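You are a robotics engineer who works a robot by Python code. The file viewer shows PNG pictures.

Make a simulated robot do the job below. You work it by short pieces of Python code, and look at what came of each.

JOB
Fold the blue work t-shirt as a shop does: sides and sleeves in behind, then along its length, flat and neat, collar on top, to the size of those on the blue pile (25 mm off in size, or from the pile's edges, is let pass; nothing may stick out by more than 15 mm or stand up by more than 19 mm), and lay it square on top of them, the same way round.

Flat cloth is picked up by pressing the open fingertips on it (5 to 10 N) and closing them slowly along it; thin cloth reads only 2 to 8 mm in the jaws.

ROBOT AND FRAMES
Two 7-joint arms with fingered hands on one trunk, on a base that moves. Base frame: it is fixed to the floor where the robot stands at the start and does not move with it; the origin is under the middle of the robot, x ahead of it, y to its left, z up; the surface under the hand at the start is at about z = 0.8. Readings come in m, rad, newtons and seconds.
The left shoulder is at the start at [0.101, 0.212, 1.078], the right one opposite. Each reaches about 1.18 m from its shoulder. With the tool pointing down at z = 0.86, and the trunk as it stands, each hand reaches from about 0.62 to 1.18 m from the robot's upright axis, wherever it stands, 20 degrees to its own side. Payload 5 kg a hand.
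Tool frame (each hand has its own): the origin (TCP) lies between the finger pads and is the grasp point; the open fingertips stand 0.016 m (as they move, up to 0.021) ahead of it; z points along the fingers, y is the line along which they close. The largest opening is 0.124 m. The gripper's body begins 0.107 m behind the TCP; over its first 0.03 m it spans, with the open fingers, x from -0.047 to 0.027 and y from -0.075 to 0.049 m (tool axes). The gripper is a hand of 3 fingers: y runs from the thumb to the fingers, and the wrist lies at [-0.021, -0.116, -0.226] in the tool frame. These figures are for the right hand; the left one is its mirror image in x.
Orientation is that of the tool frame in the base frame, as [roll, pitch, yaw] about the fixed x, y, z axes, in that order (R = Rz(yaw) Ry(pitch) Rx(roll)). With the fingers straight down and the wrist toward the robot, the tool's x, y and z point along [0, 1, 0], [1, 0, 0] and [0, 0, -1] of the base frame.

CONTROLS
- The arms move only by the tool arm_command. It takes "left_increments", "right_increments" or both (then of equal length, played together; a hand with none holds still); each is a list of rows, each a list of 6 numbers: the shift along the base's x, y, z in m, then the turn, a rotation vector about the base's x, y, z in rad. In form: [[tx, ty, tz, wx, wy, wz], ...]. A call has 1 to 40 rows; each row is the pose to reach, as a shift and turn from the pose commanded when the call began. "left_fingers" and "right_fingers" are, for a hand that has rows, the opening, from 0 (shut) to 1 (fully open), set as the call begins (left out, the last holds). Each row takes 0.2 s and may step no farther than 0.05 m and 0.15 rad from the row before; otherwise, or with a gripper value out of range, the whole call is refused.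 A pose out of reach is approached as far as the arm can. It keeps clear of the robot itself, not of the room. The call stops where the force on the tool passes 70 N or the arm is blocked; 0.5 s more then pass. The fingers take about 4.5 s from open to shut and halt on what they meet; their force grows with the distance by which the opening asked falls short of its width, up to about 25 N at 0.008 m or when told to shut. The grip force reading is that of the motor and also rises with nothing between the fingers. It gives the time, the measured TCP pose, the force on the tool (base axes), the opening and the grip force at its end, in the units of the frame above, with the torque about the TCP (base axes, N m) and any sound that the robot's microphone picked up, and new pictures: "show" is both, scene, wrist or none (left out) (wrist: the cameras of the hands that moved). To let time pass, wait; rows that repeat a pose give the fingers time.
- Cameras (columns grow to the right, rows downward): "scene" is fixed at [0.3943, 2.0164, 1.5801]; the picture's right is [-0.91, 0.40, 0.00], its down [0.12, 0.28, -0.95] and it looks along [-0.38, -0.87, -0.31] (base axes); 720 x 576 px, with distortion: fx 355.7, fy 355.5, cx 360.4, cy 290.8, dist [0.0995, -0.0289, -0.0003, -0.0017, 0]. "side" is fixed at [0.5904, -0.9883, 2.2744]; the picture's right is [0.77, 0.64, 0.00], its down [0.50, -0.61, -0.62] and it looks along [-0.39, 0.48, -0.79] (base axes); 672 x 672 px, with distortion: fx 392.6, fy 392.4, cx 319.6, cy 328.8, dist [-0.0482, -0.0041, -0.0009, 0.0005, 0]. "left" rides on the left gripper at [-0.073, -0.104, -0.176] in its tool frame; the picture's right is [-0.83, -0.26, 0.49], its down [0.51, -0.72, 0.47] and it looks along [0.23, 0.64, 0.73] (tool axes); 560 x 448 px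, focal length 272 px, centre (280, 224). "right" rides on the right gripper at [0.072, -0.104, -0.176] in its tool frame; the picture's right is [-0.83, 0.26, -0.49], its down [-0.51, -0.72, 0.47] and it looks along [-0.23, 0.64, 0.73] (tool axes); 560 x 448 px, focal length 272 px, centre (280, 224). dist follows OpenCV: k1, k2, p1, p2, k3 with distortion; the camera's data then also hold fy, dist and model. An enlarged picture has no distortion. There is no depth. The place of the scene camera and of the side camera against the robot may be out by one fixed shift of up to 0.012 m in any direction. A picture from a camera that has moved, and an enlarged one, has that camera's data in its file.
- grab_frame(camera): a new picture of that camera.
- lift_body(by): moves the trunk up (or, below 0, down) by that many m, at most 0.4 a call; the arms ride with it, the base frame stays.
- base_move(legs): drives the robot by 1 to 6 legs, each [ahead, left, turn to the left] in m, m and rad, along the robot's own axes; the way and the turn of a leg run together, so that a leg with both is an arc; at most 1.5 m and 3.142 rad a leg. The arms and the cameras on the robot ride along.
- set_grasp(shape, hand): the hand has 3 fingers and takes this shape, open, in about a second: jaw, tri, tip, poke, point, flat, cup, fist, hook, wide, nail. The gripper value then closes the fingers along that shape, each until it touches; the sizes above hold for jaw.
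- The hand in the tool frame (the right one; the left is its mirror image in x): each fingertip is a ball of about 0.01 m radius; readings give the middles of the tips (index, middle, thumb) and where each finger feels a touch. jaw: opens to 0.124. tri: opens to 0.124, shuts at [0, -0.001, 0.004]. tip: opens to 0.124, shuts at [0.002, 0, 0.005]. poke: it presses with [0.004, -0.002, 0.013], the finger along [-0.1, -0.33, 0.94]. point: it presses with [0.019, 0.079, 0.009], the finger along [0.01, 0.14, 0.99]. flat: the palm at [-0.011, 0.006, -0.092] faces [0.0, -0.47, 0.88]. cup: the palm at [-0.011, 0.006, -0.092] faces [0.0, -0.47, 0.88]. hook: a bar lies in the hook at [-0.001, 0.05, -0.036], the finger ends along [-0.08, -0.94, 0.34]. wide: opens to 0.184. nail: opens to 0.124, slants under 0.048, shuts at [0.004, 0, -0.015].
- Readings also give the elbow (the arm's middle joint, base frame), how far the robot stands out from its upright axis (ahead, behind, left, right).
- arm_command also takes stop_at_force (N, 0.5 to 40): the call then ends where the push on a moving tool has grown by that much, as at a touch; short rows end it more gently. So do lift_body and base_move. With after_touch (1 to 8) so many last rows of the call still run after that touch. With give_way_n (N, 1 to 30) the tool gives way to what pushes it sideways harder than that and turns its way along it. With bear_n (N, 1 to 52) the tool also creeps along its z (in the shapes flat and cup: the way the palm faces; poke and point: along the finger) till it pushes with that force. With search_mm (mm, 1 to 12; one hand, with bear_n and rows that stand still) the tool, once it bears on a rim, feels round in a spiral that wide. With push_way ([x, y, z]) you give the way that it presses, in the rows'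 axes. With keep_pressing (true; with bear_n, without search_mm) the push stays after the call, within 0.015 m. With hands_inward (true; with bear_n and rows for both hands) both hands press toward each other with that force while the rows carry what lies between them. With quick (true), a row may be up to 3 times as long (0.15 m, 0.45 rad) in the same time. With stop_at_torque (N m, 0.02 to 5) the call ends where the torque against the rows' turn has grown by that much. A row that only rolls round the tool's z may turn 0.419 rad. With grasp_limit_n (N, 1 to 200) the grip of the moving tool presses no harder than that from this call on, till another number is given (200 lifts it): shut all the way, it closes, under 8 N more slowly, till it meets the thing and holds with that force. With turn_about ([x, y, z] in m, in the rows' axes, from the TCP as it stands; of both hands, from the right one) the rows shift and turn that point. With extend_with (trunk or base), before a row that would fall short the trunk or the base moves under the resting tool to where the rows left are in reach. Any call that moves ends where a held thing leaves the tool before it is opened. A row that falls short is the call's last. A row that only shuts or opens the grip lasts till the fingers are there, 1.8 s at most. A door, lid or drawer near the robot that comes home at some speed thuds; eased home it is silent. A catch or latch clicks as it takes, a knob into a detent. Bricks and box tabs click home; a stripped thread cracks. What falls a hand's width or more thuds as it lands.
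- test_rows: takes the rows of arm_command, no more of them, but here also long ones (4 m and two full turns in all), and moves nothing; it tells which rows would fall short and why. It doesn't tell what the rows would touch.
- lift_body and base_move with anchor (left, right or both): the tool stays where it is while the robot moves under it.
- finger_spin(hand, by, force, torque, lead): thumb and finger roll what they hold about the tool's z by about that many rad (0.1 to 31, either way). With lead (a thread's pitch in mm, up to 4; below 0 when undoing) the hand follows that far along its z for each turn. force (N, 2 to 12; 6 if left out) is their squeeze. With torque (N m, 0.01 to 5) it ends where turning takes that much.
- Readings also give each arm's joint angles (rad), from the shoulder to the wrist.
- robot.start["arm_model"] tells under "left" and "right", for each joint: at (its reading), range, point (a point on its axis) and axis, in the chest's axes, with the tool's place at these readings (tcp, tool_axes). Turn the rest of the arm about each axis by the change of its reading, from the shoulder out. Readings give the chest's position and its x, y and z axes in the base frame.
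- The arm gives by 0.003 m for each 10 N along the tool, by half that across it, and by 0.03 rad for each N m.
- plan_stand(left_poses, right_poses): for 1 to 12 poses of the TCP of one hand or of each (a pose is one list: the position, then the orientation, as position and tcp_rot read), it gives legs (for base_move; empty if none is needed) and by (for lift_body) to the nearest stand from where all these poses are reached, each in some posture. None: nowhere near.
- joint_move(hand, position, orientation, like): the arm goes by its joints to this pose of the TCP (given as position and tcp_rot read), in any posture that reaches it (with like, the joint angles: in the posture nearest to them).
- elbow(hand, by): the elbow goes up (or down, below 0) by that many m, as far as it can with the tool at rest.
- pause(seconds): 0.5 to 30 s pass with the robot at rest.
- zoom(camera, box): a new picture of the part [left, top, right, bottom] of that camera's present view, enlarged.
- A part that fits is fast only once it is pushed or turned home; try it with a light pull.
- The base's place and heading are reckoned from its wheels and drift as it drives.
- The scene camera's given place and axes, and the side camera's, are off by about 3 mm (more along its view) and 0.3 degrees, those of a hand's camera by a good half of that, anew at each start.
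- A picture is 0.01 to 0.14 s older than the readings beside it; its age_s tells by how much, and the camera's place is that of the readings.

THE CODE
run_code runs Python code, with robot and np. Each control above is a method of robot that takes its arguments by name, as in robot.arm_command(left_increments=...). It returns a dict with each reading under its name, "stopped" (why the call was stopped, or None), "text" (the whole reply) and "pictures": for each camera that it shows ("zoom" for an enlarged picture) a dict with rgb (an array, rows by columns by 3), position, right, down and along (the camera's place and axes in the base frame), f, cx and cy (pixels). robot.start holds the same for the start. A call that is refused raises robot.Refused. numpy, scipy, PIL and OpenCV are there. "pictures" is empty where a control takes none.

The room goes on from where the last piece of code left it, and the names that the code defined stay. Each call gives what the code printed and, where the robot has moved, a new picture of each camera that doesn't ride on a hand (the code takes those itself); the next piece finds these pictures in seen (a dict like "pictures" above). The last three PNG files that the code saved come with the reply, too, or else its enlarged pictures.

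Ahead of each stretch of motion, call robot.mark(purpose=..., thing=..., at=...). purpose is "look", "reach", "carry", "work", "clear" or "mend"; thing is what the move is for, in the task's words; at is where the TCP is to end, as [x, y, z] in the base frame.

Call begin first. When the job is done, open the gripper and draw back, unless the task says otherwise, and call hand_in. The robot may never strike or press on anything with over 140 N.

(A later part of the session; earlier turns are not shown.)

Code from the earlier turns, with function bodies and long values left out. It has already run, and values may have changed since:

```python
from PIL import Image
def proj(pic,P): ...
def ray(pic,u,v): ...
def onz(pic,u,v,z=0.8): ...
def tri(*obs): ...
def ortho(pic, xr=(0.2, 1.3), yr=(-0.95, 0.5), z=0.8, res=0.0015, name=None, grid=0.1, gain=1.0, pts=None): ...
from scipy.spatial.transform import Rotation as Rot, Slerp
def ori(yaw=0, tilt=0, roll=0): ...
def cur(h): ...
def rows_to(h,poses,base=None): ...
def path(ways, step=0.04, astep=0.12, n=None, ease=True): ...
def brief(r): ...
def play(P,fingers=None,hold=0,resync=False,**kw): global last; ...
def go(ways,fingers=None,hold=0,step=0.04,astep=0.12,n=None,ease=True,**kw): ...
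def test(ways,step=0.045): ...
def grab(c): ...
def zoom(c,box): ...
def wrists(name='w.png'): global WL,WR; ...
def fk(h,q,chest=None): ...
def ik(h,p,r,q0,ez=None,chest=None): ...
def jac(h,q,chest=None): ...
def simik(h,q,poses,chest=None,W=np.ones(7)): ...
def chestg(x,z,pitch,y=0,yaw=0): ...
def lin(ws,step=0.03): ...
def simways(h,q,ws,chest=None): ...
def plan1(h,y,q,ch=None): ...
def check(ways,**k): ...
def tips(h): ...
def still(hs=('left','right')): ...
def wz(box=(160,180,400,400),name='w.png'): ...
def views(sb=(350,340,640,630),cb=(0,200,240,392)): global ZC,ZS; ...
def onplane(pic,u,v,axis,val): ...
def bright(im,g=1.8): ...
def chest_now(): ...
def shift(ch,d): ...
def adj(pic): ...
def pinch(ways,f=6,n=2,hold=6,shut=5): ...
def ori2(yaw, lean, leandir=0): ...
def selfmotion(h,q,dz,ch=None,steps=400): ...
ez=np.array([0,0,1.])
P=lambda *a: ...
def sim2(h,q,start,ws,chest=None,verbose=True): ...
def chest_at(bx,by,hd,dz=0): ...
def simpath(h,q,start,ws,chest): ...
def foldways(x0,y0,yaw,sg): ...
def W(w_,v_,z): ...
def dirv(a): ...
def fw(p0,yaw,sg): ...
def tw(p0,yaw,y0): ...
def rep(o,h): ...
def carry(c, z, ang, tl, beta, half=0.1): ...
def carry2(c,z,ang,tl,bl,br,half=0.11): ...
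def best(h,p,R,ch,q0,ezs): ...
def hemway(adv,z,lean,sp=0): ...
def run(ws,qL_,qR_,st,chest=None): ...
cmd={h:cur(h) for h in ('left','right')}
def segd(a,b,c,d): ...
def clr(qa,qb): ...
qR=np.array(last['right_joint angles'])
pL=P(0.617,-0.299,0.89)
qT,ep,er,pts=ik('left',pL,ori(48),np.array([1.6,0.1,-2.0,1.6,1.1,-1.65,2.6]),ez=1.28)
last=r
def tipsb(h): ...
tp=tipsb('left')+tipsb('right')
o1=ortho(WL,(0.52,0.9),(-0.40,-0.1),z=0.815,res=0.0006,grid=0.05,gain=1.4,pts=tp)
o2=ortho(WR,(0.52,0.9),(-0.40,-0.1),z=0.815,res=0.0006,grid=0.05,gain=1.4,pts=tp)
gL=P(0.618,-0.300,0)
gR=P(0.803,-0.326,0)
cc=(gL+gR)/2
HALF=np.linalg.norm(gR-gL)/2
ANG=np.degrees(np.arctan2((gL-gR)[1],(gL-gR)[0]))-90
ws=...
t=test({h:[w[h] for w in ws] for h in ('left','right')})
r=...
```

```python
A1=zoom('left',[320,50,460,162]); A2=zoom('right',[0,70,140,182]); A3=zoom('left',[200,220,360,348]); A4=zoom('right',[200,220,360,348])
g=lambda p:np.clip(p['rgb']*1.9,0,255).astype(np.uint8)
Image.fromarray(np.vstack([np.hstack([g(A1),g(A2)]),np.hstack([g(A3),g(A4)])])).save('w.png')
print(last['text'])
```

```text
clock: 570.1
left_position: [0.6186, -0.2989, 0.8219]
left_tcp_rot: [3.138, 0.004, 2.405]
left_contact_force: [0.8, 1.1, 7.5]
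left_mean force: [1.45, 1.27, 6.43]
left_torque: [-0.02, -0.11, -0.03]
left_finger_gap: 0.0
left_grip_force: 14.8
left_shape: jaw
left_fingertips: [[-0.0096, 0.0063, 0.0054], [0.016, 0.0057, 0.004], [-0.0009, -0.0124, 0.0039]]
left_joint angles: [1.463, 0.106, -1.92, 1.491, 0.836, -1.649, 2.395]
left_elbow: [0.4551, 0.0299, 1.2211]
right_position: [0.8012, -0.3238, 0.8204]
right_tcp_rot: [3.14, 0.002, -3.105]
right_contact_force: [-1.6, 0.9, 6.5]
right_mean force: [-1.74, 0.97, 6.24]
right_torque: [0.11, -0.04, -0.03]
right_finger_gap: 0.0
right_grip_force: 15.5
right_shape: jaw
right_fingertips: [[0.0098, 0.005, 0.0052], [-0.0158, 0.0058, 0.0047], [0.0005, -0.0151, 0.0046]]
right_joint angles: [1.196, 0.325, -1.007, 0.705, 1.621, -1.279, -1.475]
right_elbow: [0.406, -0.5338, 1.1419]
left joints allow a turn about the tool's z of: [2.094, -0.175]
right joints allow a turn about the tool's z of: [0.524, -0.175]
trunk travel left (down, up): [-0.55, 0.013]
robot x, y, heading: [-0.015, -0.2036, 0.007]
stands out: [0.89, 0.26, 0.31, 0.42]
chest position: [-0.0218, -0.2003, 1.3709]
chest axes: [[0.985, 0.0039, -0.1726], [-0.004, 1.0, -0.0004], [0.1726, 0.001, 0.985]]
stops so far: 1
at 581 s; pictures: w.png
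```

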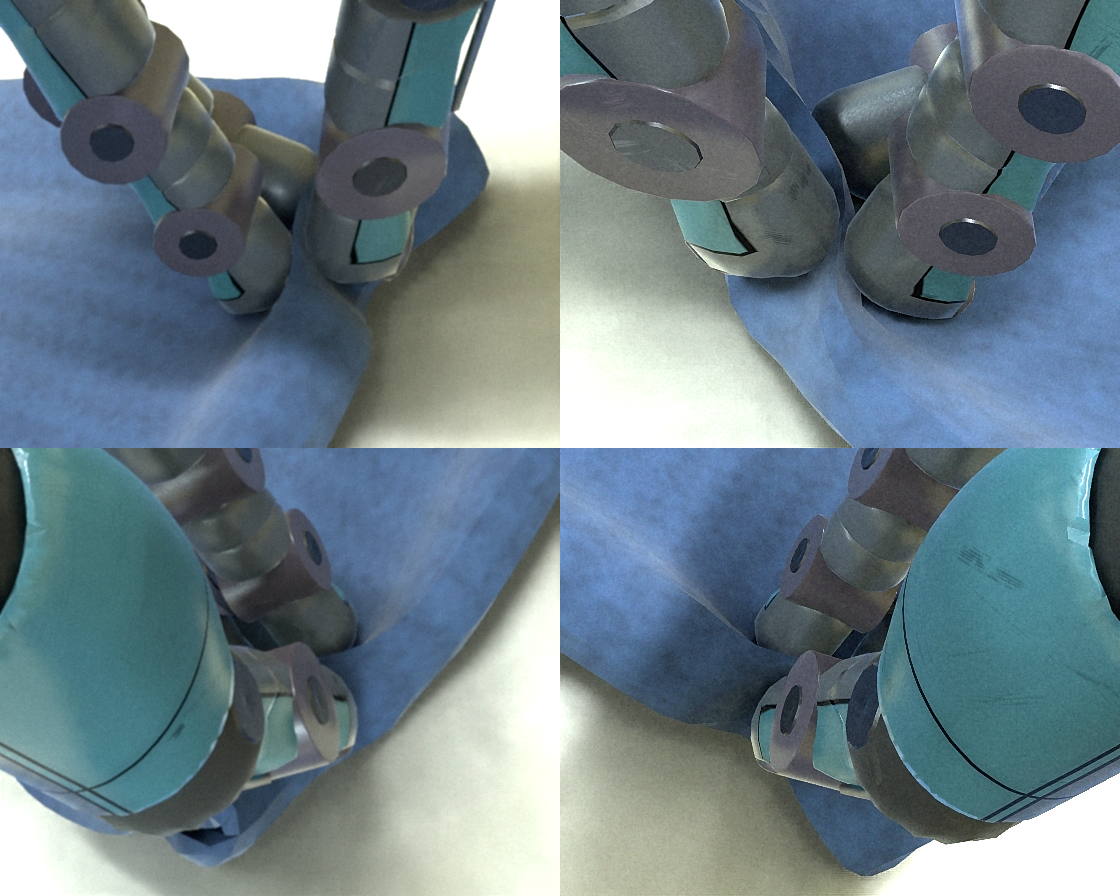

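```python
robot.mark(purpose='mend',thing='blue work t-shirt',at=[0.803,-0.342,0.855])
cmd={h:cur(h) for h in ('left','right')}
YL,YR=48,92
def rows_regrip(h,yaw,back):
    p0=cmd[h][0]; d=dirv(yaw)
    return [(p0+ez*dz-d*b*back,ori(yaw,tl)) for dz,b,tl in [(0.002,0,0),(0.004,0,0),(0.008,0,0),(0.016,0,1),(0.026,0.2,3),(0.034,0.55,6),(0.038,0.85,9),(0.038,1,10)]]
PP={'left':rows_regrip('left',YL,0.014),'right':rows_regrip('right',YR,0.016)}
t=robot.test_rows(**{h+'_increments':rows_to(h,PP[h],cmd[h]) for h in PP}); print(t['text'])
if 'every row' in t['text']:
    r=play(PP,fingers=0.45,hold=2)
    print(r['left_fingertips'],r['right_fingertips'],clr(np.array(r['left_joint angles']),np.array(r['right_joint angles'])))
    wrists()
    tp=tipsb('left')+tipsb('right'); print(np.round(tp,4))
    o1=ortho(WL,(0.52,0.9),(-0.42,-0.12),z=0.812,res=0.0006,grid=0.05,gain=1.4,pts=tp)
    o2=ortho(WR,(0.52,0.9),(-0.42,-0.12),z=0.812,res=0.0006,grid=0.05,gain=1.4,pts=tp)
    Image.fromarray(np.hstack([o1,o2])).save('o1.png')
```

```text
every row is in reach
left fingertips at the last pose, as now bent (base frame): [[0.62, -0.311, 0.851], [0.601, -0.295, 0.853], [0.601, -0.32, 0.85]]
right fingertips at the last pose, as now bent (base frame): [[0.793, -0.336, 0.85], [0.818, -0.334, 0.85], [0.802, -0.356, 0.847]]
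t 585.0 stopped None
left [0.6089, -0.3105, 0.8554] [2.969, -0.003, 2.415] F [0.0, 0.3, -0.1] gap 0.0562 grip 0.0
right [0.8024, -0.3416, 0.8546] [2.969, -0.005, -3.106] F [-0.3, -0.1, 0.5] gap 0.058 grip 0.1
[[-0.0089, 0.037, 0.0054], [0.0162, 0.0388, 0.0054], [-0.0004, -0.0389, 0.0038]] [[0.0082, 0.0381, 0.0043], [-0.0166, 0.0382, 0.0055], [-0.0004, -0.0388, 0.0026]] 0.142
[[ 0.6404 -0.2885  0.8564]
 [ 0.6228 -0.2705  0.8568]
 [ 0.5842 -0.3389  0.845 ]
 [ 0.7929 -0.3036  0.8569]
 [ 0.8176 -0.3025  0.8557]
 [ 0.8041 -0.3793  0.8454]]
at 585 s; pictures: scene, side, w.png, o1.png
```

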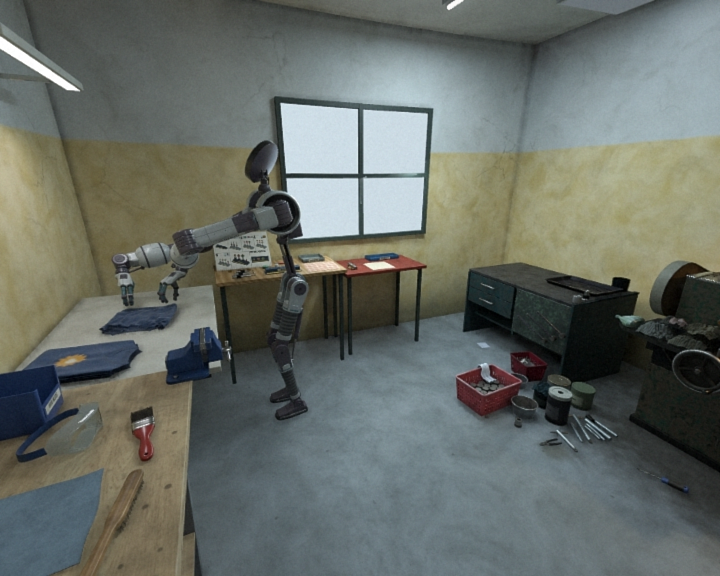

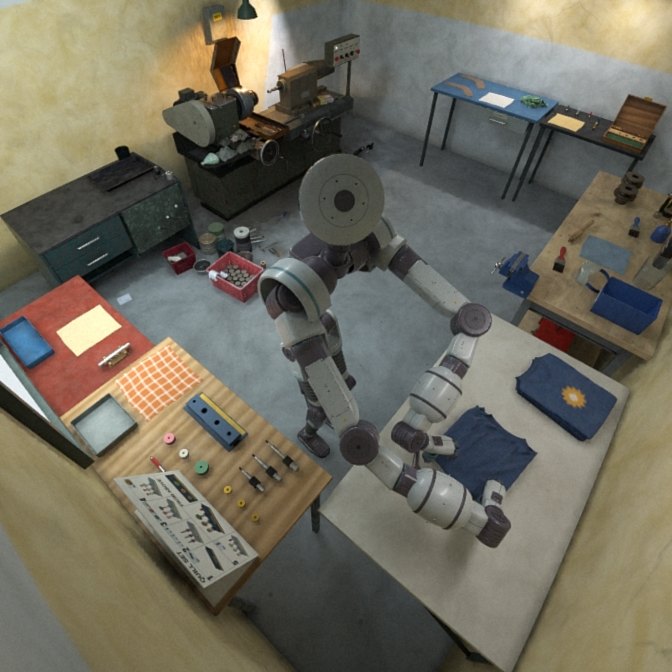

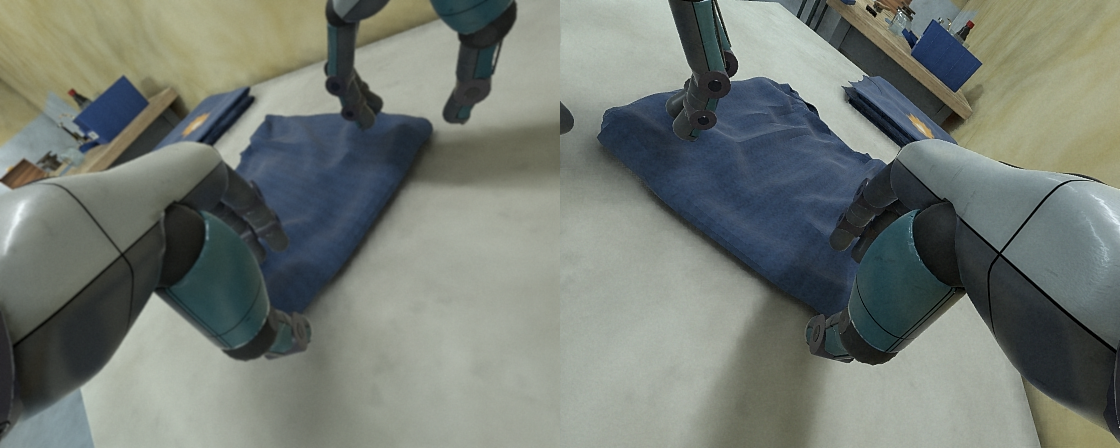

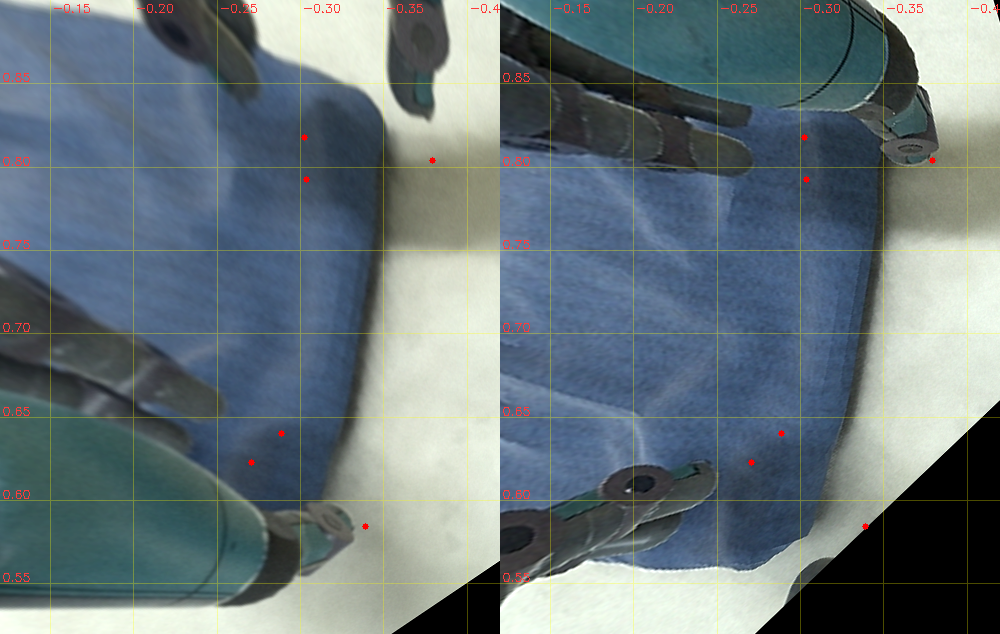

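```python
gL=P(0.612,-0.303,0); gR=P(0.801,-0.336,0)
qa=simik('left',last['left_joint angles'],[(gL+ez*0.822,ori(YL,13))]*3)[-1][0]; qb=simik('right',last['right_joint angles'],[(gR+ez*0.822,ori(YR,13))]*3)[-1][0]
print(qa.round(2),qb.round(2),clr(qa,qb))
robot.mark(purpose='reach',thing='blue work t-shirt',at=[0.801,-0.336,0.82])
go({'left':[(gL+ez*0.845,ori(YL,9)),(gL+ez*0.827,ori(YL,8))],'right':[(gR+ez*0.845,ori(YR,9)),(gR+ez*0.826,ori(YR,8))]},step=0.012,ease=False)
r=play(path({'left':[(gL+ez*0.822,ori(YL,8))],'right':[(gR+ez*0.821,ori(YR,8))]},n=2),hold=6,bear_n=7,resync=True)
print([ (h,r[h+'_torque'],np.round(tipsb(h),4)) for h in ('left','right')])
print(r['text'][-900:])
wrists()
A1=zoom('left',[320,50,480,178]); A2=zoom('right',[0,70,160,198])
Image.fromarray(np.hstack([g(A1),g(A2)])).save('a.png')
```

```text
[ 1.46  0.   -2.02  1.46  0.76 -1.8   2.48] [ 1.17  0.31 -0.87  0.57  1.77 -1.35 -1.67] 0.145
t 586.3 stopped None
left [0.6117, -0.3041, 0.8225] [3.006, 0.0, 2.414] F [0.2, 0.5, 0.1] gap 0.0562 grip 0.0
right [0.8013, -0.3383, 0.8223] [3.005, -0.002, -3.107] F [-0.5, -0.5, 0.6] gap 0.058 grip 0.0
t 588.8 stopped None
left [0.6119, -0.3046, 0.8204] [3.009, 0.002, 2.415] F [0.9, 1.4, 5.4] gap 0.0558 grip 0.1
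right [0.8017, -0.3384, 0.8193] [3.01, 0.0, -3.105] F [-0.2, -1.4, 3.7] gap 0.0554 grip 0.1
[('left', [-0.16, 0.06, 0.0], array([[ 0.6434, -0.2826,  0.82  ],
       [ 0.6253, -0.2667,  0.8209],
       [ 0.5869, -0.3333,  0.8115]])), ('right', [-0.05, -0.03, -0.03], array([[ 0.7921, -0.3004,  0.82  ],
       [ 0.8169, -0.2992,  0.8189],
       [ 0.8025, -0.3765,  0.8093]]))]
.8017, -0.3384, 0.8193]
right_tcp_rot: [3.01, 0.0, -3.105]
right_contact_force: [-0.2, -1.4, 3.7]
right_mean force: [-0.03, -1.56, 8.11]
right_torque: [-0.05, -0.03, -0.03]
right_finger_gap: 0.0554
right_grip_force: 0.1
right_shape: jaw
right_fingertips: [[0.0082, 0.0381, 0.0043], [-0.0166, 0.0382, 0.0055], [0.0006, -0.0391, 0.0049]]
right_touch: [-, -, [0.0052, -0.0441, 0.0152]]
right_joint angles: [1.175, 0.319, -0.906, 0.618, 1.695, -1.326, -1.604]
right_elbow: [0.402, -0.5339, 1.1349]
left joints allow a turn about the tool's z of: [2.094, -0.524]
right joints allow a turn about the tool's z of: [0.873, -0.175]
trunk travel left (down, up): [-0.55, 0.013]
robot x, y, heading: [-0.0149, -0.2035, 0.007]
stands out: [0.89, 0.26, 0.29, 0.43]
chest position: [-0.0212, -0.2004, 1.3708]
chest axes: [[0.9849, 0.004, -0.1731], [-0.0041, 1.0, -0.0002], [0.1731, 0.0009, 0.9849]]
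stops so far: 1
at 589 s; pictures: scene, side, w.png, a.png
```

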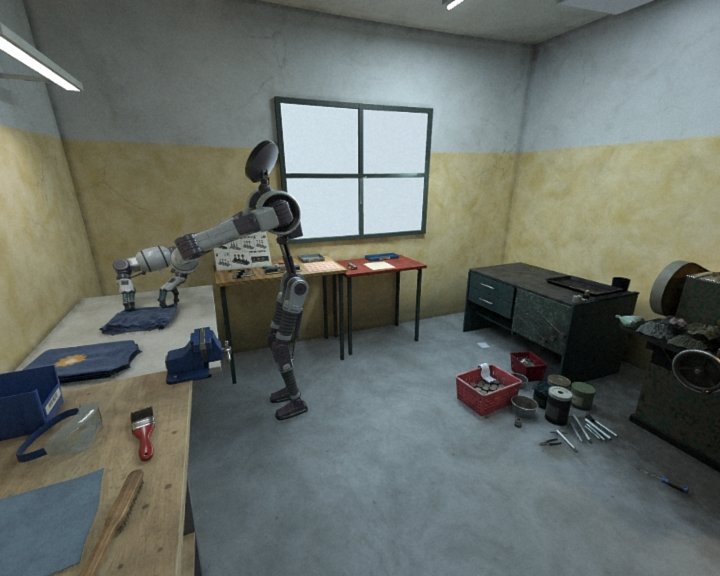

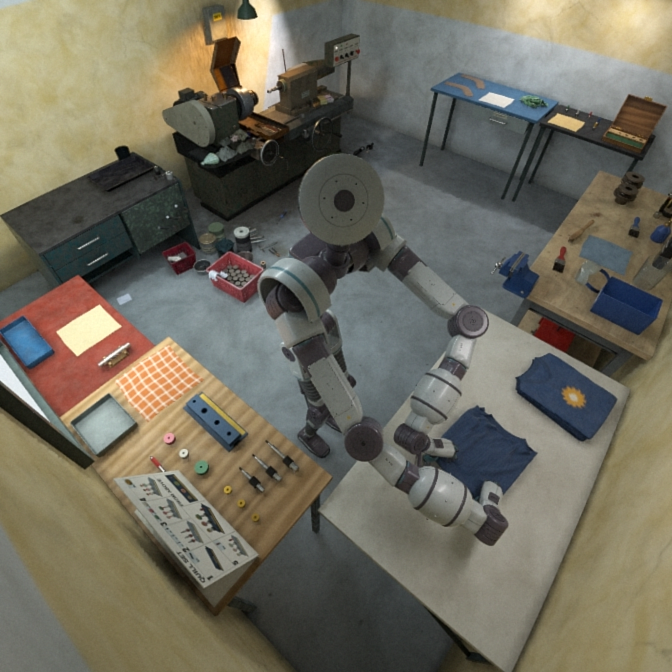

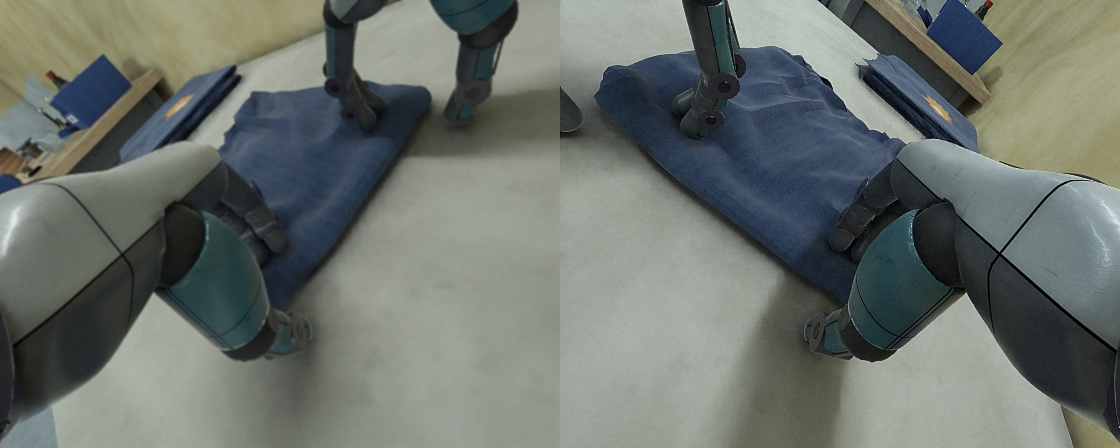

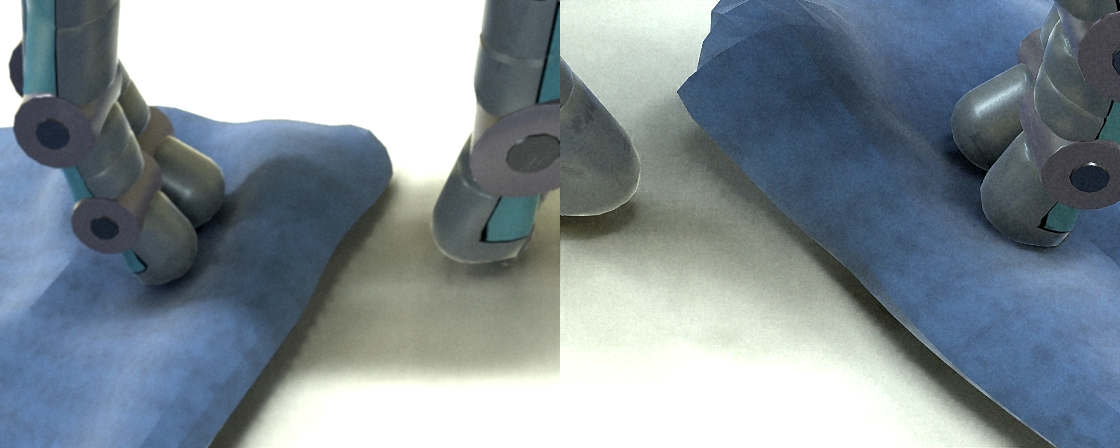

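```python
robot.mark(purpose='work',thing='blue work t-shirt',at=[0.801,-0.325,0.818])
PP={h:[(cmd[h][0]+dirv(y_)*0.012*k/5-ez*0.001*k/5,ori(y_,8)) for k in range(1,6)] for h,y_ in (('left',YL),('right',YR))}
r=play(PP,fingers=0.24,hold=3,bear_n=8,resync=True)
print([ (h,r[h+'_torque'],r.get(h+'_touch'),np.round(tipsb(h),4)) for h in ('left','right')])
wrists()
A1=zoom('left',[320,50,480,178]); A2=zoom('right',[0,70,160,198])
Image.fromarray(np.hstack([g(A1),g(A2)])).save('a.png')
```

```text
t 591.0 stopped None
left [0.6192, -0.2951, 0.8179] [2.995, -0.005, 2.408] F [0.8, 0.2, 9.8] gap 0.023 grip 1.0
right [0.8006, -0.3251, 0.8165] [2.993, -0.002, -3.106] F [0.2, -1.4, 9.7] gap 0.0194 grip 0.9
[('left', [0.05, -0.07, -0.03], [None, None, [-0.0058, -0.024, 0.0161]], array([[ 0.6381, -0.2855,  0.8175],
       [ 0.6212, -0.2695,  0.8164],
       [ 0.607 , -0.3099,  0.8117]])), ('right', [0.14, -0.07, -0.05], [None, None, [0.0051, -0.0226, 0.0165]], array([[ 0.7918, -0.3094,  0.8146],
       [ 0.8156, -0.3042,  0.8147],
       [ 0.8006, -0.3436,  0.8107]]))]
at 595 s; pictures: scene, side, w.png, a.png
```

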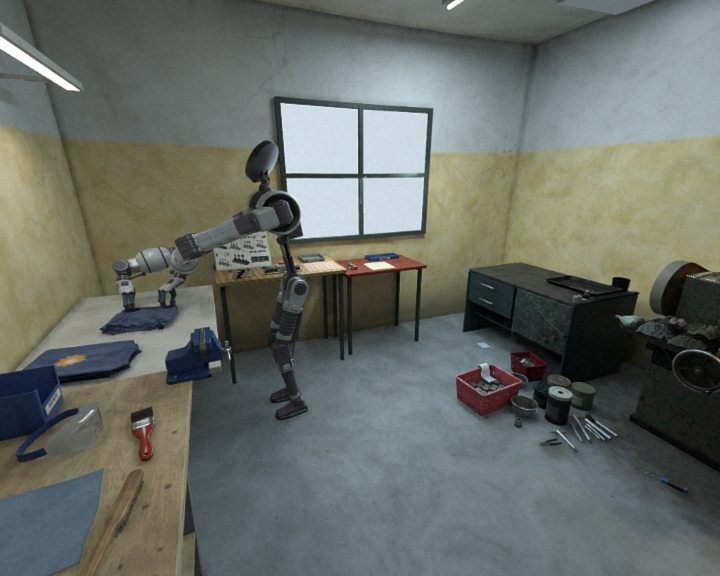

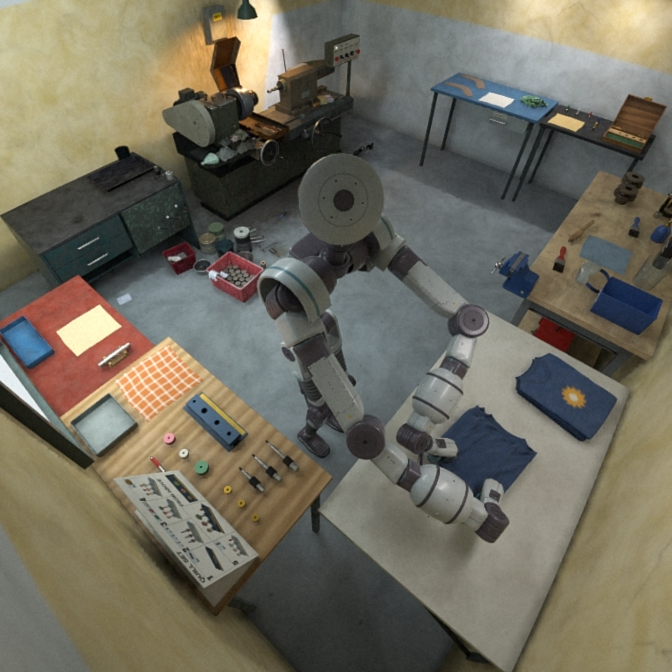

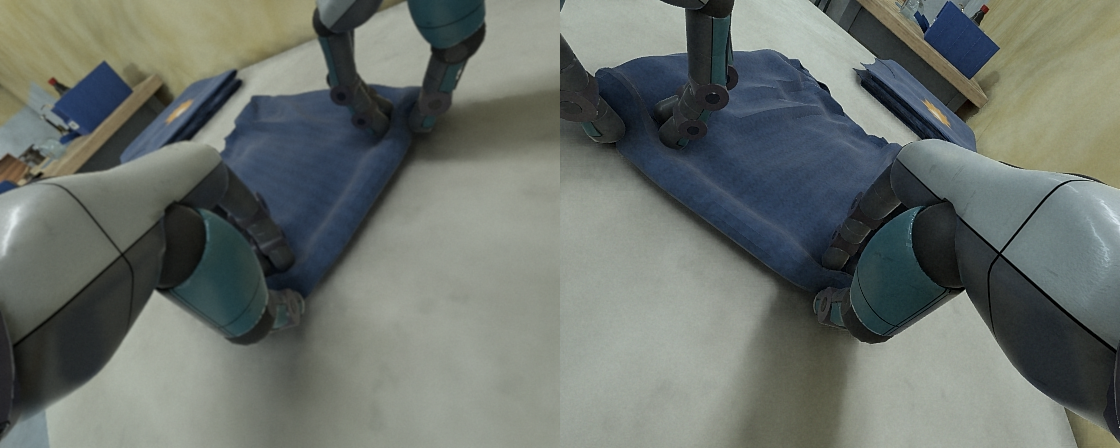

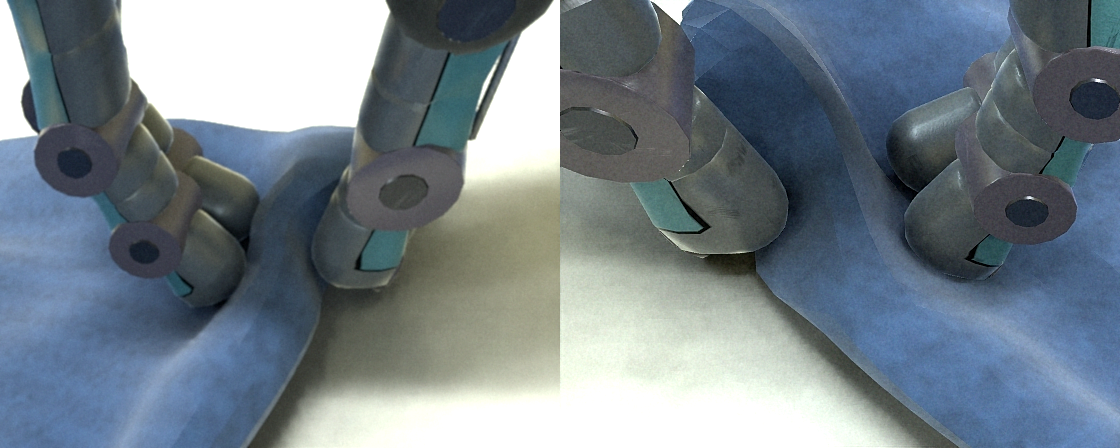

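```python
PP={h:[(cmd[h][0]+dirv(y_)*0.001*k/4,ori(y_,8.3+3.5*k/4)) for k in range(1,5)] for h,y_ in (('left',YL),('right',YR))}
r=play(PP,fingers=0.0,hold=4,bear_n=8,resync=True)
print([ (h,r[h+'_torque'],r.get(h+'_touch'),r[h+'_fingertips']) for h in ('left','right')])
wrists()
A1=zoom('left',[320,50,480,178]); A2=zoom('right',[0,70,160,198])
Image.fromarray(np.hstack([g(A1),g(A2)])).save('a.png')
Image.fromarray(zoom('scene',[96,285,180,345])['rgb']).save('b.png')
```

```text
t 601.6 stopped None
left [0.621, -0.2937, 0.8176] [2.93, 0.003, 2.411] F [1.0, 1.8, 8.9] gap 0.0119 grip 15.3
right [0.8011, -0.3238, 0.8158] [2.93, 0.002, -3.109] F [-0.8, -1.2, 8.0] gap 0.0151 grip 14.7
[('left', [0.1, -0.05, -0.03], None, [[-0.0087, 0.0135, 0.004], [0.0154, 0.0152, 0.0042], [-0.001, -0.0118, 0.0024]]), ('right', [0.15, -0.04, -0.07], None, [[0.009, 0.0131, 0.0021], [-0.0157, 0.0156, 0.0034], [0.001, -0.0111, 0.0006]])]
at 602 s; pictures: scene, side, w.png, a.png, b.png
```

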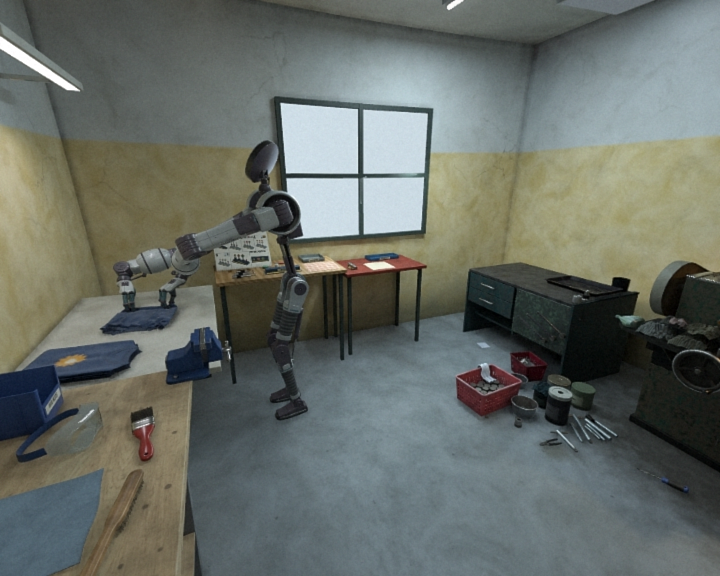

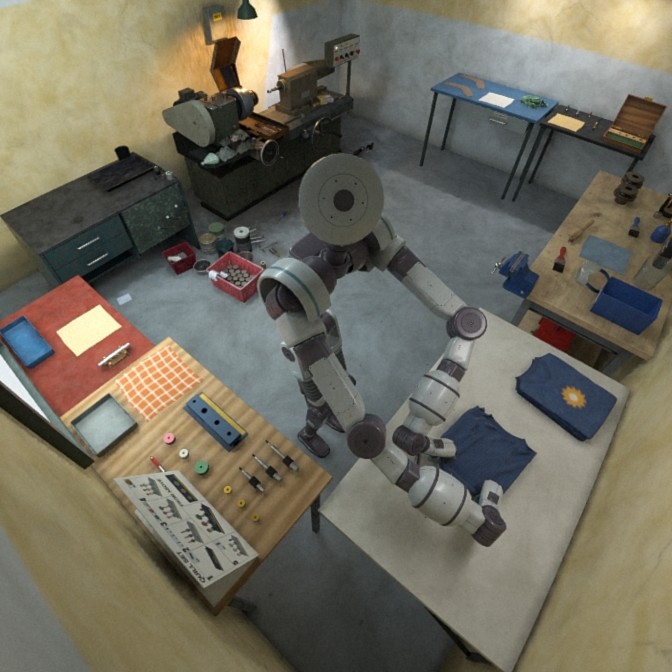

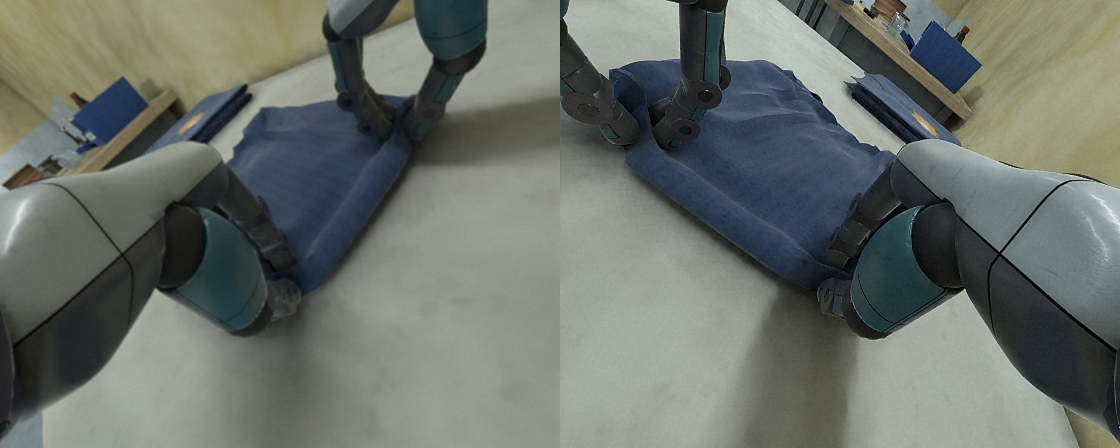

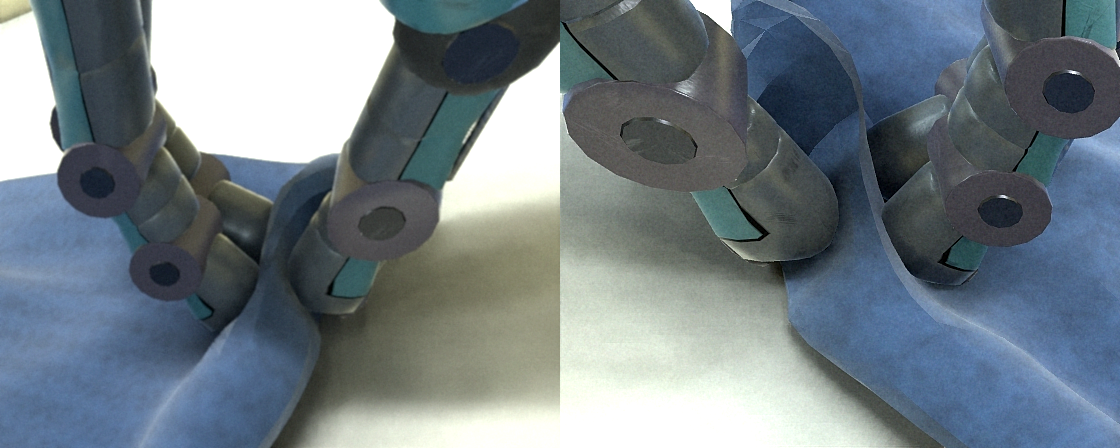

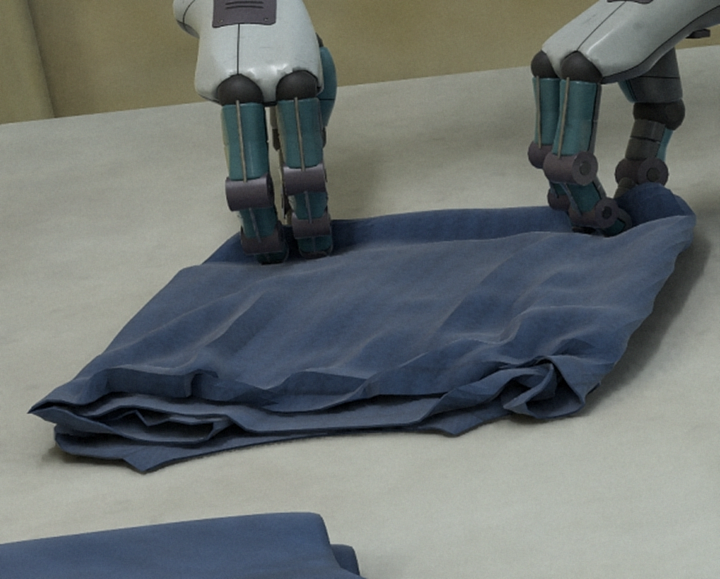

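```python
C=grab('scene')
def ony(pic,u_,v_,y):
    o,d=ray(pic,u_,v_); return o+d*(y-o[1])/d[1]
for nm,(u_,v_) in dict(toe=(274,416),knee=(270,345),thigh=(278,310),hip=(283,285),belly=(281,250)).items(): print(nm,ony(adj(C),u_,v_,-0.08).round(3))
for nm,(u_,v_) in dict(handle=(231,348),handle_lo=(230,367),top=(205,328),top2=(218,333)).items(): print(nm,ony(adj(C),u_,v_,0.66).round(3))
cmd={h:cur(h) for h in ('left','right')}
cc=(cmd['left'][0]+cmd['right'][0])/2; dl=cmd['left'][0]-cmd['right'][0]; HALF=np.linalg.norm(dl[:2])/2; ANG=np.degrees(np.arctan2(dl[1],dl[0]))-90
BL,BR=ANG-48,92-ANG; print(cc,HALF,ANG,BL,BR)
def car(c,z,ang,tl,half=None,bl=None,br=None):
    half=half or HALF; n=dirv(ang+90); bl=BL if bl is None else bl; br=BR if br is None else br
    return {'left':(P(c[0],c[1],z)+n*half,ori(ang-bl,tl)),'right':(P(c[0],c[1],z)-n*half,ori(ang+br,tl))}
d0=dirv(ANG); H2=HALF+0.002
W1=[car(cc+d0*0.008,0.85,ANG,12),car(cc+d0*0.09,0.95,ANG,10,H2),car(cc+d0*0.18,1.06,ANG,8,H2),car(cc+d0*0.25,1.16,ANG-3,8,H2),car((0.73,-0.05),1.2,60,8,H2),car((0.66,-0.05),1.205,25,8,H2),car((0.58,-0.06),1.205,-7.5,8,H2)]
a,b,st2=run(W1,np.array(last['left_joint angles']),np.array(last['right_joint angles']),cmd)
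```

```text
toe [ 0.099 -0.08   0.033]
knee [ 0.091 -0.08   0.553]
thigh [ 0.026 -0.08   0.779]
hip [-0.015 -0.08   0.936]
belly [-0.018 -0.08   1.152]
handle [0.345 0.66  0.931]
handle_lo [0.356 0.66  0.851]
top [0.424 0.66  1.03 ]
top2 [0.384 0.66  1.002]
[ 0.71105 -0.30875  0.8167 ] 0.09129898685089557 80.51188514965753 32.51188514965753 11.48811485034247
   l [ 0.62 -0.29  0.85] q [ 1.49  0.06 -1.97  1.51  0.76 -1.81  2.44] el [0.46 0.01 1.23] minz 1.22 wr [ 0.5  -0.39  1.05] err 0.0
   l [ 0.63 -0.2   0.95] q [ 1.63  0.27 -1.9   1.75  0.83 -1.84  2.38] el [0.46 0.11 1.3 ] minz 1.25 wr [ 0.52 -0.3   1.15] err 0.0
   l [ 0.65 -0.12  1.06] q [ 1.78  0.49 -1.84  1.91  0.92 -1.84  2.25] el [0.43 0.21 1.38] minz 1.32 wr [ 0.53 -0.21  1.27] err 0.0
   l [ 0.66 -0.04  1.16] q [ 1.93  0.66 -1.79  1.99  0.97 -1.8   2.05] el [0.39 0.28 1.43] minz 1.39 wr [ 0.54 -0.13  1.37] err 0.0
   l [ 0.65 -0.    1.2 ] q [ 2.    0.85 -1.78  2.11  0.93 -1.59  1.74] el [0.33 0.35 1.45] minz 1.44 wr [ 0.51 -0.05  1.41] err 0.0
   l [0.62 0.03 1.2 ] q [ 2.02  1.14 -1.79  2.19  1.01 -1.08  1.08] el [0.22 0.43 1.42] minz 1.42 wr [0.48 0.07 1.41] err 0.0
   l [0.59 0.03 1.2 ] q [ 2.03  1.24 -1.79  2.11  1.51 -0.79  0.22] el [0.18 0.45 1.41] minz 1.41 wr [0.49 0.14 1.41] err 0.0
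   r [ 0.8  -0.32  0.85] q [ 1.17  0.32 -0.86  0.67  1.73 -1.34 -1.57] el [ 0.4  -0.54  1.14] minz 1.13 wr [ 0.83 -0.48  1.05] err 0.0
   r [ 0.82 -0.24  0.95] q [ 1.26  0.29 -0.9   0.82  1.68 -1.34 -1.33] el [ 0.42 -0.52  1.17] minz 1.14 wr [ 0.84 -0.39  1.15] err 0.0
   r [ 0.83 -0.15  1.06] q [ 1.4   0.18 -0.94  0.81  1.64 -1.37 -1.16] el [ 0.45 -0.47  1.23] minz 1.18 wr [ 0.86 -0.29  1.27] err 0.0
   r [ 0.84 -0.08  1.16] q [ 1.53  0.08 -0.94  0.75  1.63 -1.37 -1.01] el [ 0.47 -0.42  1.29] minz 1.24 wr [ 0.86 -0.23  1.37] err 0.0
   r [ 0.81 -0.1   1.2 ] q [ 1.48  0.26 -0.98  1.18  1.47 -1.23 -0.49] el [ 0.46 -0.51  1.27] minz 1.27 wr [ 0.78 -0.24  1.41] err 0.0
   r [ 0.7  -0.13  1.2 ] q [ 1.43  0.5  -1.07  1.82  0.96 -1.29  0.55] el [ 0.42 -0.61  1.25] minz 1.25 wr [ 0.59 -0.24  1.41] err 0.0
   r [ 0.57 -0.15  1.2 ] q [ 1.42  0.46 -1.13  2.2   0.66 -1.87  1.29] el [ 0.43 -0.59  1.24] minz 1.24 wr [ 0.42 -0.18  1.41] err 0.0
at 602 s; pictures: none, as the robot has not moved
```

```python
def todrive(p,R,bx,by,hd):
    # pose in the world after the drive -> the same arm pose before it
    b=np.array(last['robot x, y, heading']); Rz=Rot.from_euler('z',b[2]-np.radians(hd))
    return Rz.apply(p-P(bx,by,0))+P(b[0],b[1],0),Rz*R
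dP=dirv(-7.5); FE=P(1.059,0.271,0)
def lay(s,z,tl,**k): return car(FE+dP*s,z,-7.5,tl,H2,**k)
for (bx,by,hd,tl0) in [(0.15,0.24,-6,0),(0.15,0.24,-6,-8),(0.15,0.18,-6,0),(0.17,0.18,0,0)]:
    print('=====',bx,by,hd,tl0)
    s0=lay(-0.385,1.19,tl0); pre={h:todrive(*s0[h],bx,by,hd) for h in s0}
    Wp=W1[:4]+[car((0.72,-0.05),1.195,60,6,H2),car((0.63,-0.05),1.195,28,3,H2),pre]
    a=sim2('left',np.array(last['left_joint angles']),cmd['left'],[w['left'] for w in Wp],verbose=False)
    b=sim2('right',np.array(last['right_joint angles']),cmd['right'],[w['right'] for w in Wp],verbose=False)
    print('pre',pre['left'][0].round(3),pre['right'][0].round(3),a.round(2),b.round(2))
    run([lay(-0.30,1.14,0),lay(-0.16,1.0,0),lay(-0.02,0.85,-5)],a,b,s0,chest_at(bx,by,hd))
```

```text
===== 0.15 0.24 -6 0
pre [0.502 0.029 1.19 ] [ 0.498 -0.157  1.19 ] [ 2.04  1.31 -1.77  2.32  1.39 -1.    0.5 ] [ 1.43  0.49 -1.13  2.29  0.86 -1.87  1.31]
   l [0.77 0.4  1.14] q [ 1.95  1.18 -1.81  2.12  1.34 -0.88  0.45] el [0.45 0.86 1.4 ] minz 1.4 wr [0.7  0.49 1.37] err 0.0
   l [0.91 0.38 1.  ] q [ 1.75  0.93 -1.87  1.69  1.35 -0.64  0.29] el [0.54 0.78 1.36] minz 1.36 wr [0.84 0.48 1.23] err 0.0
   l [1.05 0.37 0.85] q [ 1.5   0.54 -1.78  0.95  1.74 -0.63 -0.26] el [0.62 0.62 1.25] minz 1.25 wr [0.99 0.44 1.08] err 0.0
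   r [0.75 0.22 1.14] q [ 1.39  0.52 -1.18  2.11  0.77 -1.69  1.18] el [ 0.53 -0.22  1.23] minz 1.23 wr [0.64 0.19 1.37] err 0.0
   r [0.89 0.2  1.  ] q [ 1.29  0.46 -1.27  1.7   0.64 -1.34  1.  ] el [ 0.52 -0.19  1.18] minz 1.18 wr [0.77 0.17 1.23] err 0.0
   r [1.03 0.18 0.85] q [ 1.27  0.2  -1.3   0.97  0.75 -0.98  0.68] el [ 0.56 -0.08  1.16] minz 1.16 wr [0.93 0.15 1.08] err 0.0
===== 0.15 0.24 -6 -8
pre [0.502 0.029 1.19 ] [ 0.498 -0.157  1.19 ] [ 2.05  1.23 -1.77  2.26  1.49 -1.12  0.48] [ 1.45  0.48 -1.12  2.21  1.01 -1.88  1.3 ]
   l [0.77 0.4  1.14] q [ 1.94  1.18 -1.8   2.12  1.34 -0.89  0.45] el [0.45 0.86 1.4 ] minz 1.4 wr [0.7  0.49 1.37] err 0.0
   l [0.91 0.38 1.  ] q [ 1.74  0.93 -1.86  1.69  1.35 -0.65  0.29] el [0.54 0.78 1.35] minz 1.35 wr [0.84 0.48 1.23] err 0.0
   l [1.05 0.37 0.85] q [ 1.5   0.54 -1.77  0.95  1.73 -0.63 -0.26] el [0.62 0.62 1.25] minz 1.25 wr [0.99 0.44 1.08] err 0.0
   r [0.75 0.22 1.14] q [ 1.4   0.52 -1.2   2.11  0.78 -1.68  1.19] el [ 0.53 -0.22  1.23] minz 1.23 wr [0.64 0.19 1.37] err 0.0
   r [0.89 0.2  1.  ] q [ 1.3   0.46 -1.28  1.7   0.65 -1.33  1.01] el [ 0.53 -0.19  1.18] minz 1.18 wr [0.77 0.17 1.23] err 0.0
   r [1.03 0.18 0.85] q [ 1.28  0.2  -1.31  0.97  0.76 -0.98  0.69] el [ 0.56 -0.08  1.16] minz 1.16 wr [0.93 0.15 1.08] err 0.0
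===== 0.15 0.18 -6 0
pre [0.495 0.089 1.19 ] [ 0.492 -0.098  1.19 ] [ 2.05  1.43 -1.77  2.29  1.48 -1.    0.32] [ 1.45  0.35 -1.18  2.23  0.83 -1.92  1.37]
   l [0.77 0.4  1.14] q [ 1.96  1.29 -1.82  2.1   1.43 -0.88  0.28] el [0.4  0.82 1.39] minz 1.39 wr [0.7  0.49 1.37] err 0.0
   l [0.91 0.38 1.  ] q [ 1.76  1.01 -1.88  1.68  1.46 -0.62  0.13] el [0.51 0.75 1.36] minz 1.36 wr [0.84 0.48 1.23] err 0.0
   l [1.05 0.37 0.85] q [ 1.49  0.61 -1.77  0.94  1.82 -0.63 -0.38] el [0.61 0.59 1.26] minz 1.26 wr [0.99 0.44 1.08] err 0.0
   r [0.75 0.22 1.14] q [ 1.41  0.39 -1.22  2.05  0.74 -1.73  1.24] el [ 0.56 -0.23  1.23] minz 1.23 wr [0.64 0.19 1.37] err 0.0
   r [0.89 0.2  1.  ] q [ 1.31  0.36 -1.31  1.65  0.62 -1.37  1.06] el [ 0.55 -0.21  1.18] minz 1.18 wr [0.77 0.17 1.23] err 0.0
   r [1.03 0.18 0.85] q [ 1.29  0.11 -1.33  0.91  0.73 -0.99  0.73] el [ 0.57 -0.09  1.16] minz 1.16 wr [0.93 0.15 1.08] err 0.0
===== 0.17 0.18 0 0
pre [0.503 0.034 1.19 ] [ 0.48  -0.151  1.19 ] [ 2.03  1.32 -1.77  2.29  1.48 -0.97  0.33] [ 1.43  0.44 -1.15  2.32  0.84 -1.98  1.45]
   l [0.77 0.4  1.14] q [ 1.95  1.17 -1.81  2.1   1.44 -0.86  0.29] el [0.4  0.82 1.4 ] minz 1.4 wr [0.7  0.49 1.37] err 0.0
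   l [0.91 0.38 1.  ] q [ 1.74  0.9  -1.86  1.67  1.45 -0.63  0.13] el [0.51 0.75 1.35] minz 1.35 wr [0.84 0.48 1.23] err 0.0
   l [1.05 0.37 0.85] q [ 1.49  0.5  -1.76  0.93  1.78 -0.65 -0.38] el [0.61 0.59 1.25] minz 1.25 wr [0.99 0.44 1.08] err 0.0
   r [0.75 0.22 1.14] q [ 1.39  0.5  -1.19  2.16  0.75 -1.79  1.31] el [ 0.6  -0.23  1.23] minz 1.23 wr [0.64 0.19 1.37] err 0.0
   r [0.89 0.2  1.  ] q [ 1.28  0.49 -1.28  1.77  0.6  -1.42  1.13] el [ 0.58 -0.23  1.18] minz 1.18 wr [0.77 0.17 1.23] err 0.0
   r [1.03 0.18 0.85] q [ 1.25  0.29 -1.31  1.11  0.69 -1.05  0.85] el [ 0.6  -0.13  1.15] minz 1.15 wr [0.93 0.15 1.08] err 0.0
at 602 s; pictures: none, as the robot has not moved
```

```python
Wl=[car(cc+d0*0.008,0.85,ANG,12),car(cc+d0*0.09,0.95,ANG,10,H2),car(cc+d0*0.18,1.06,ANG,8,H2),car(cc+d0*0.255,1.15,ANG,7,H2),car((0.745,-0.04),1.195,ANG-8,6,H2)]
ways={h:[w[h] for w in Wl] for h in ('left','right')}
t=test(ways)
if 'every row' in t['text']:
    robot.mark(purpose='carry',thing='blue work t-shirt',at=[0.83,-0.068,1.195])
    r=go(ways,step=0.028,astep=0.08)
    views((400,300,600,500),(60,170,240,350)); wrists()
```

```text
every row is in reach
left fingertips at the last pose, as now bent (base frame): [[0.671, -0.011, 1.189], [0.657, 0.01, 1.189], [0.647, -0.021, 1.188]]
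right fingertips at the last pose, as now bent (base frame): [[0.826, -0.054, 1.188], [0.851, -0.055, 1.188], [0.832, -0.079, 1.188]]
t 607.3 stopped None
left [0.6555, -0.0122, 1.1914] [3.045, 0.0, 2.265] F [0.1, 0.1, -0.6] gap 0.0108 grip 15.1
right [0.8341, -0.068, 1.19] [3.04, -0.005, 3.036] F [-0.6, -0.4, -0.8] gap 0.0115 grip 14.4
at 608 s; pictures: scene, side, a.png, b.png, w.png
```

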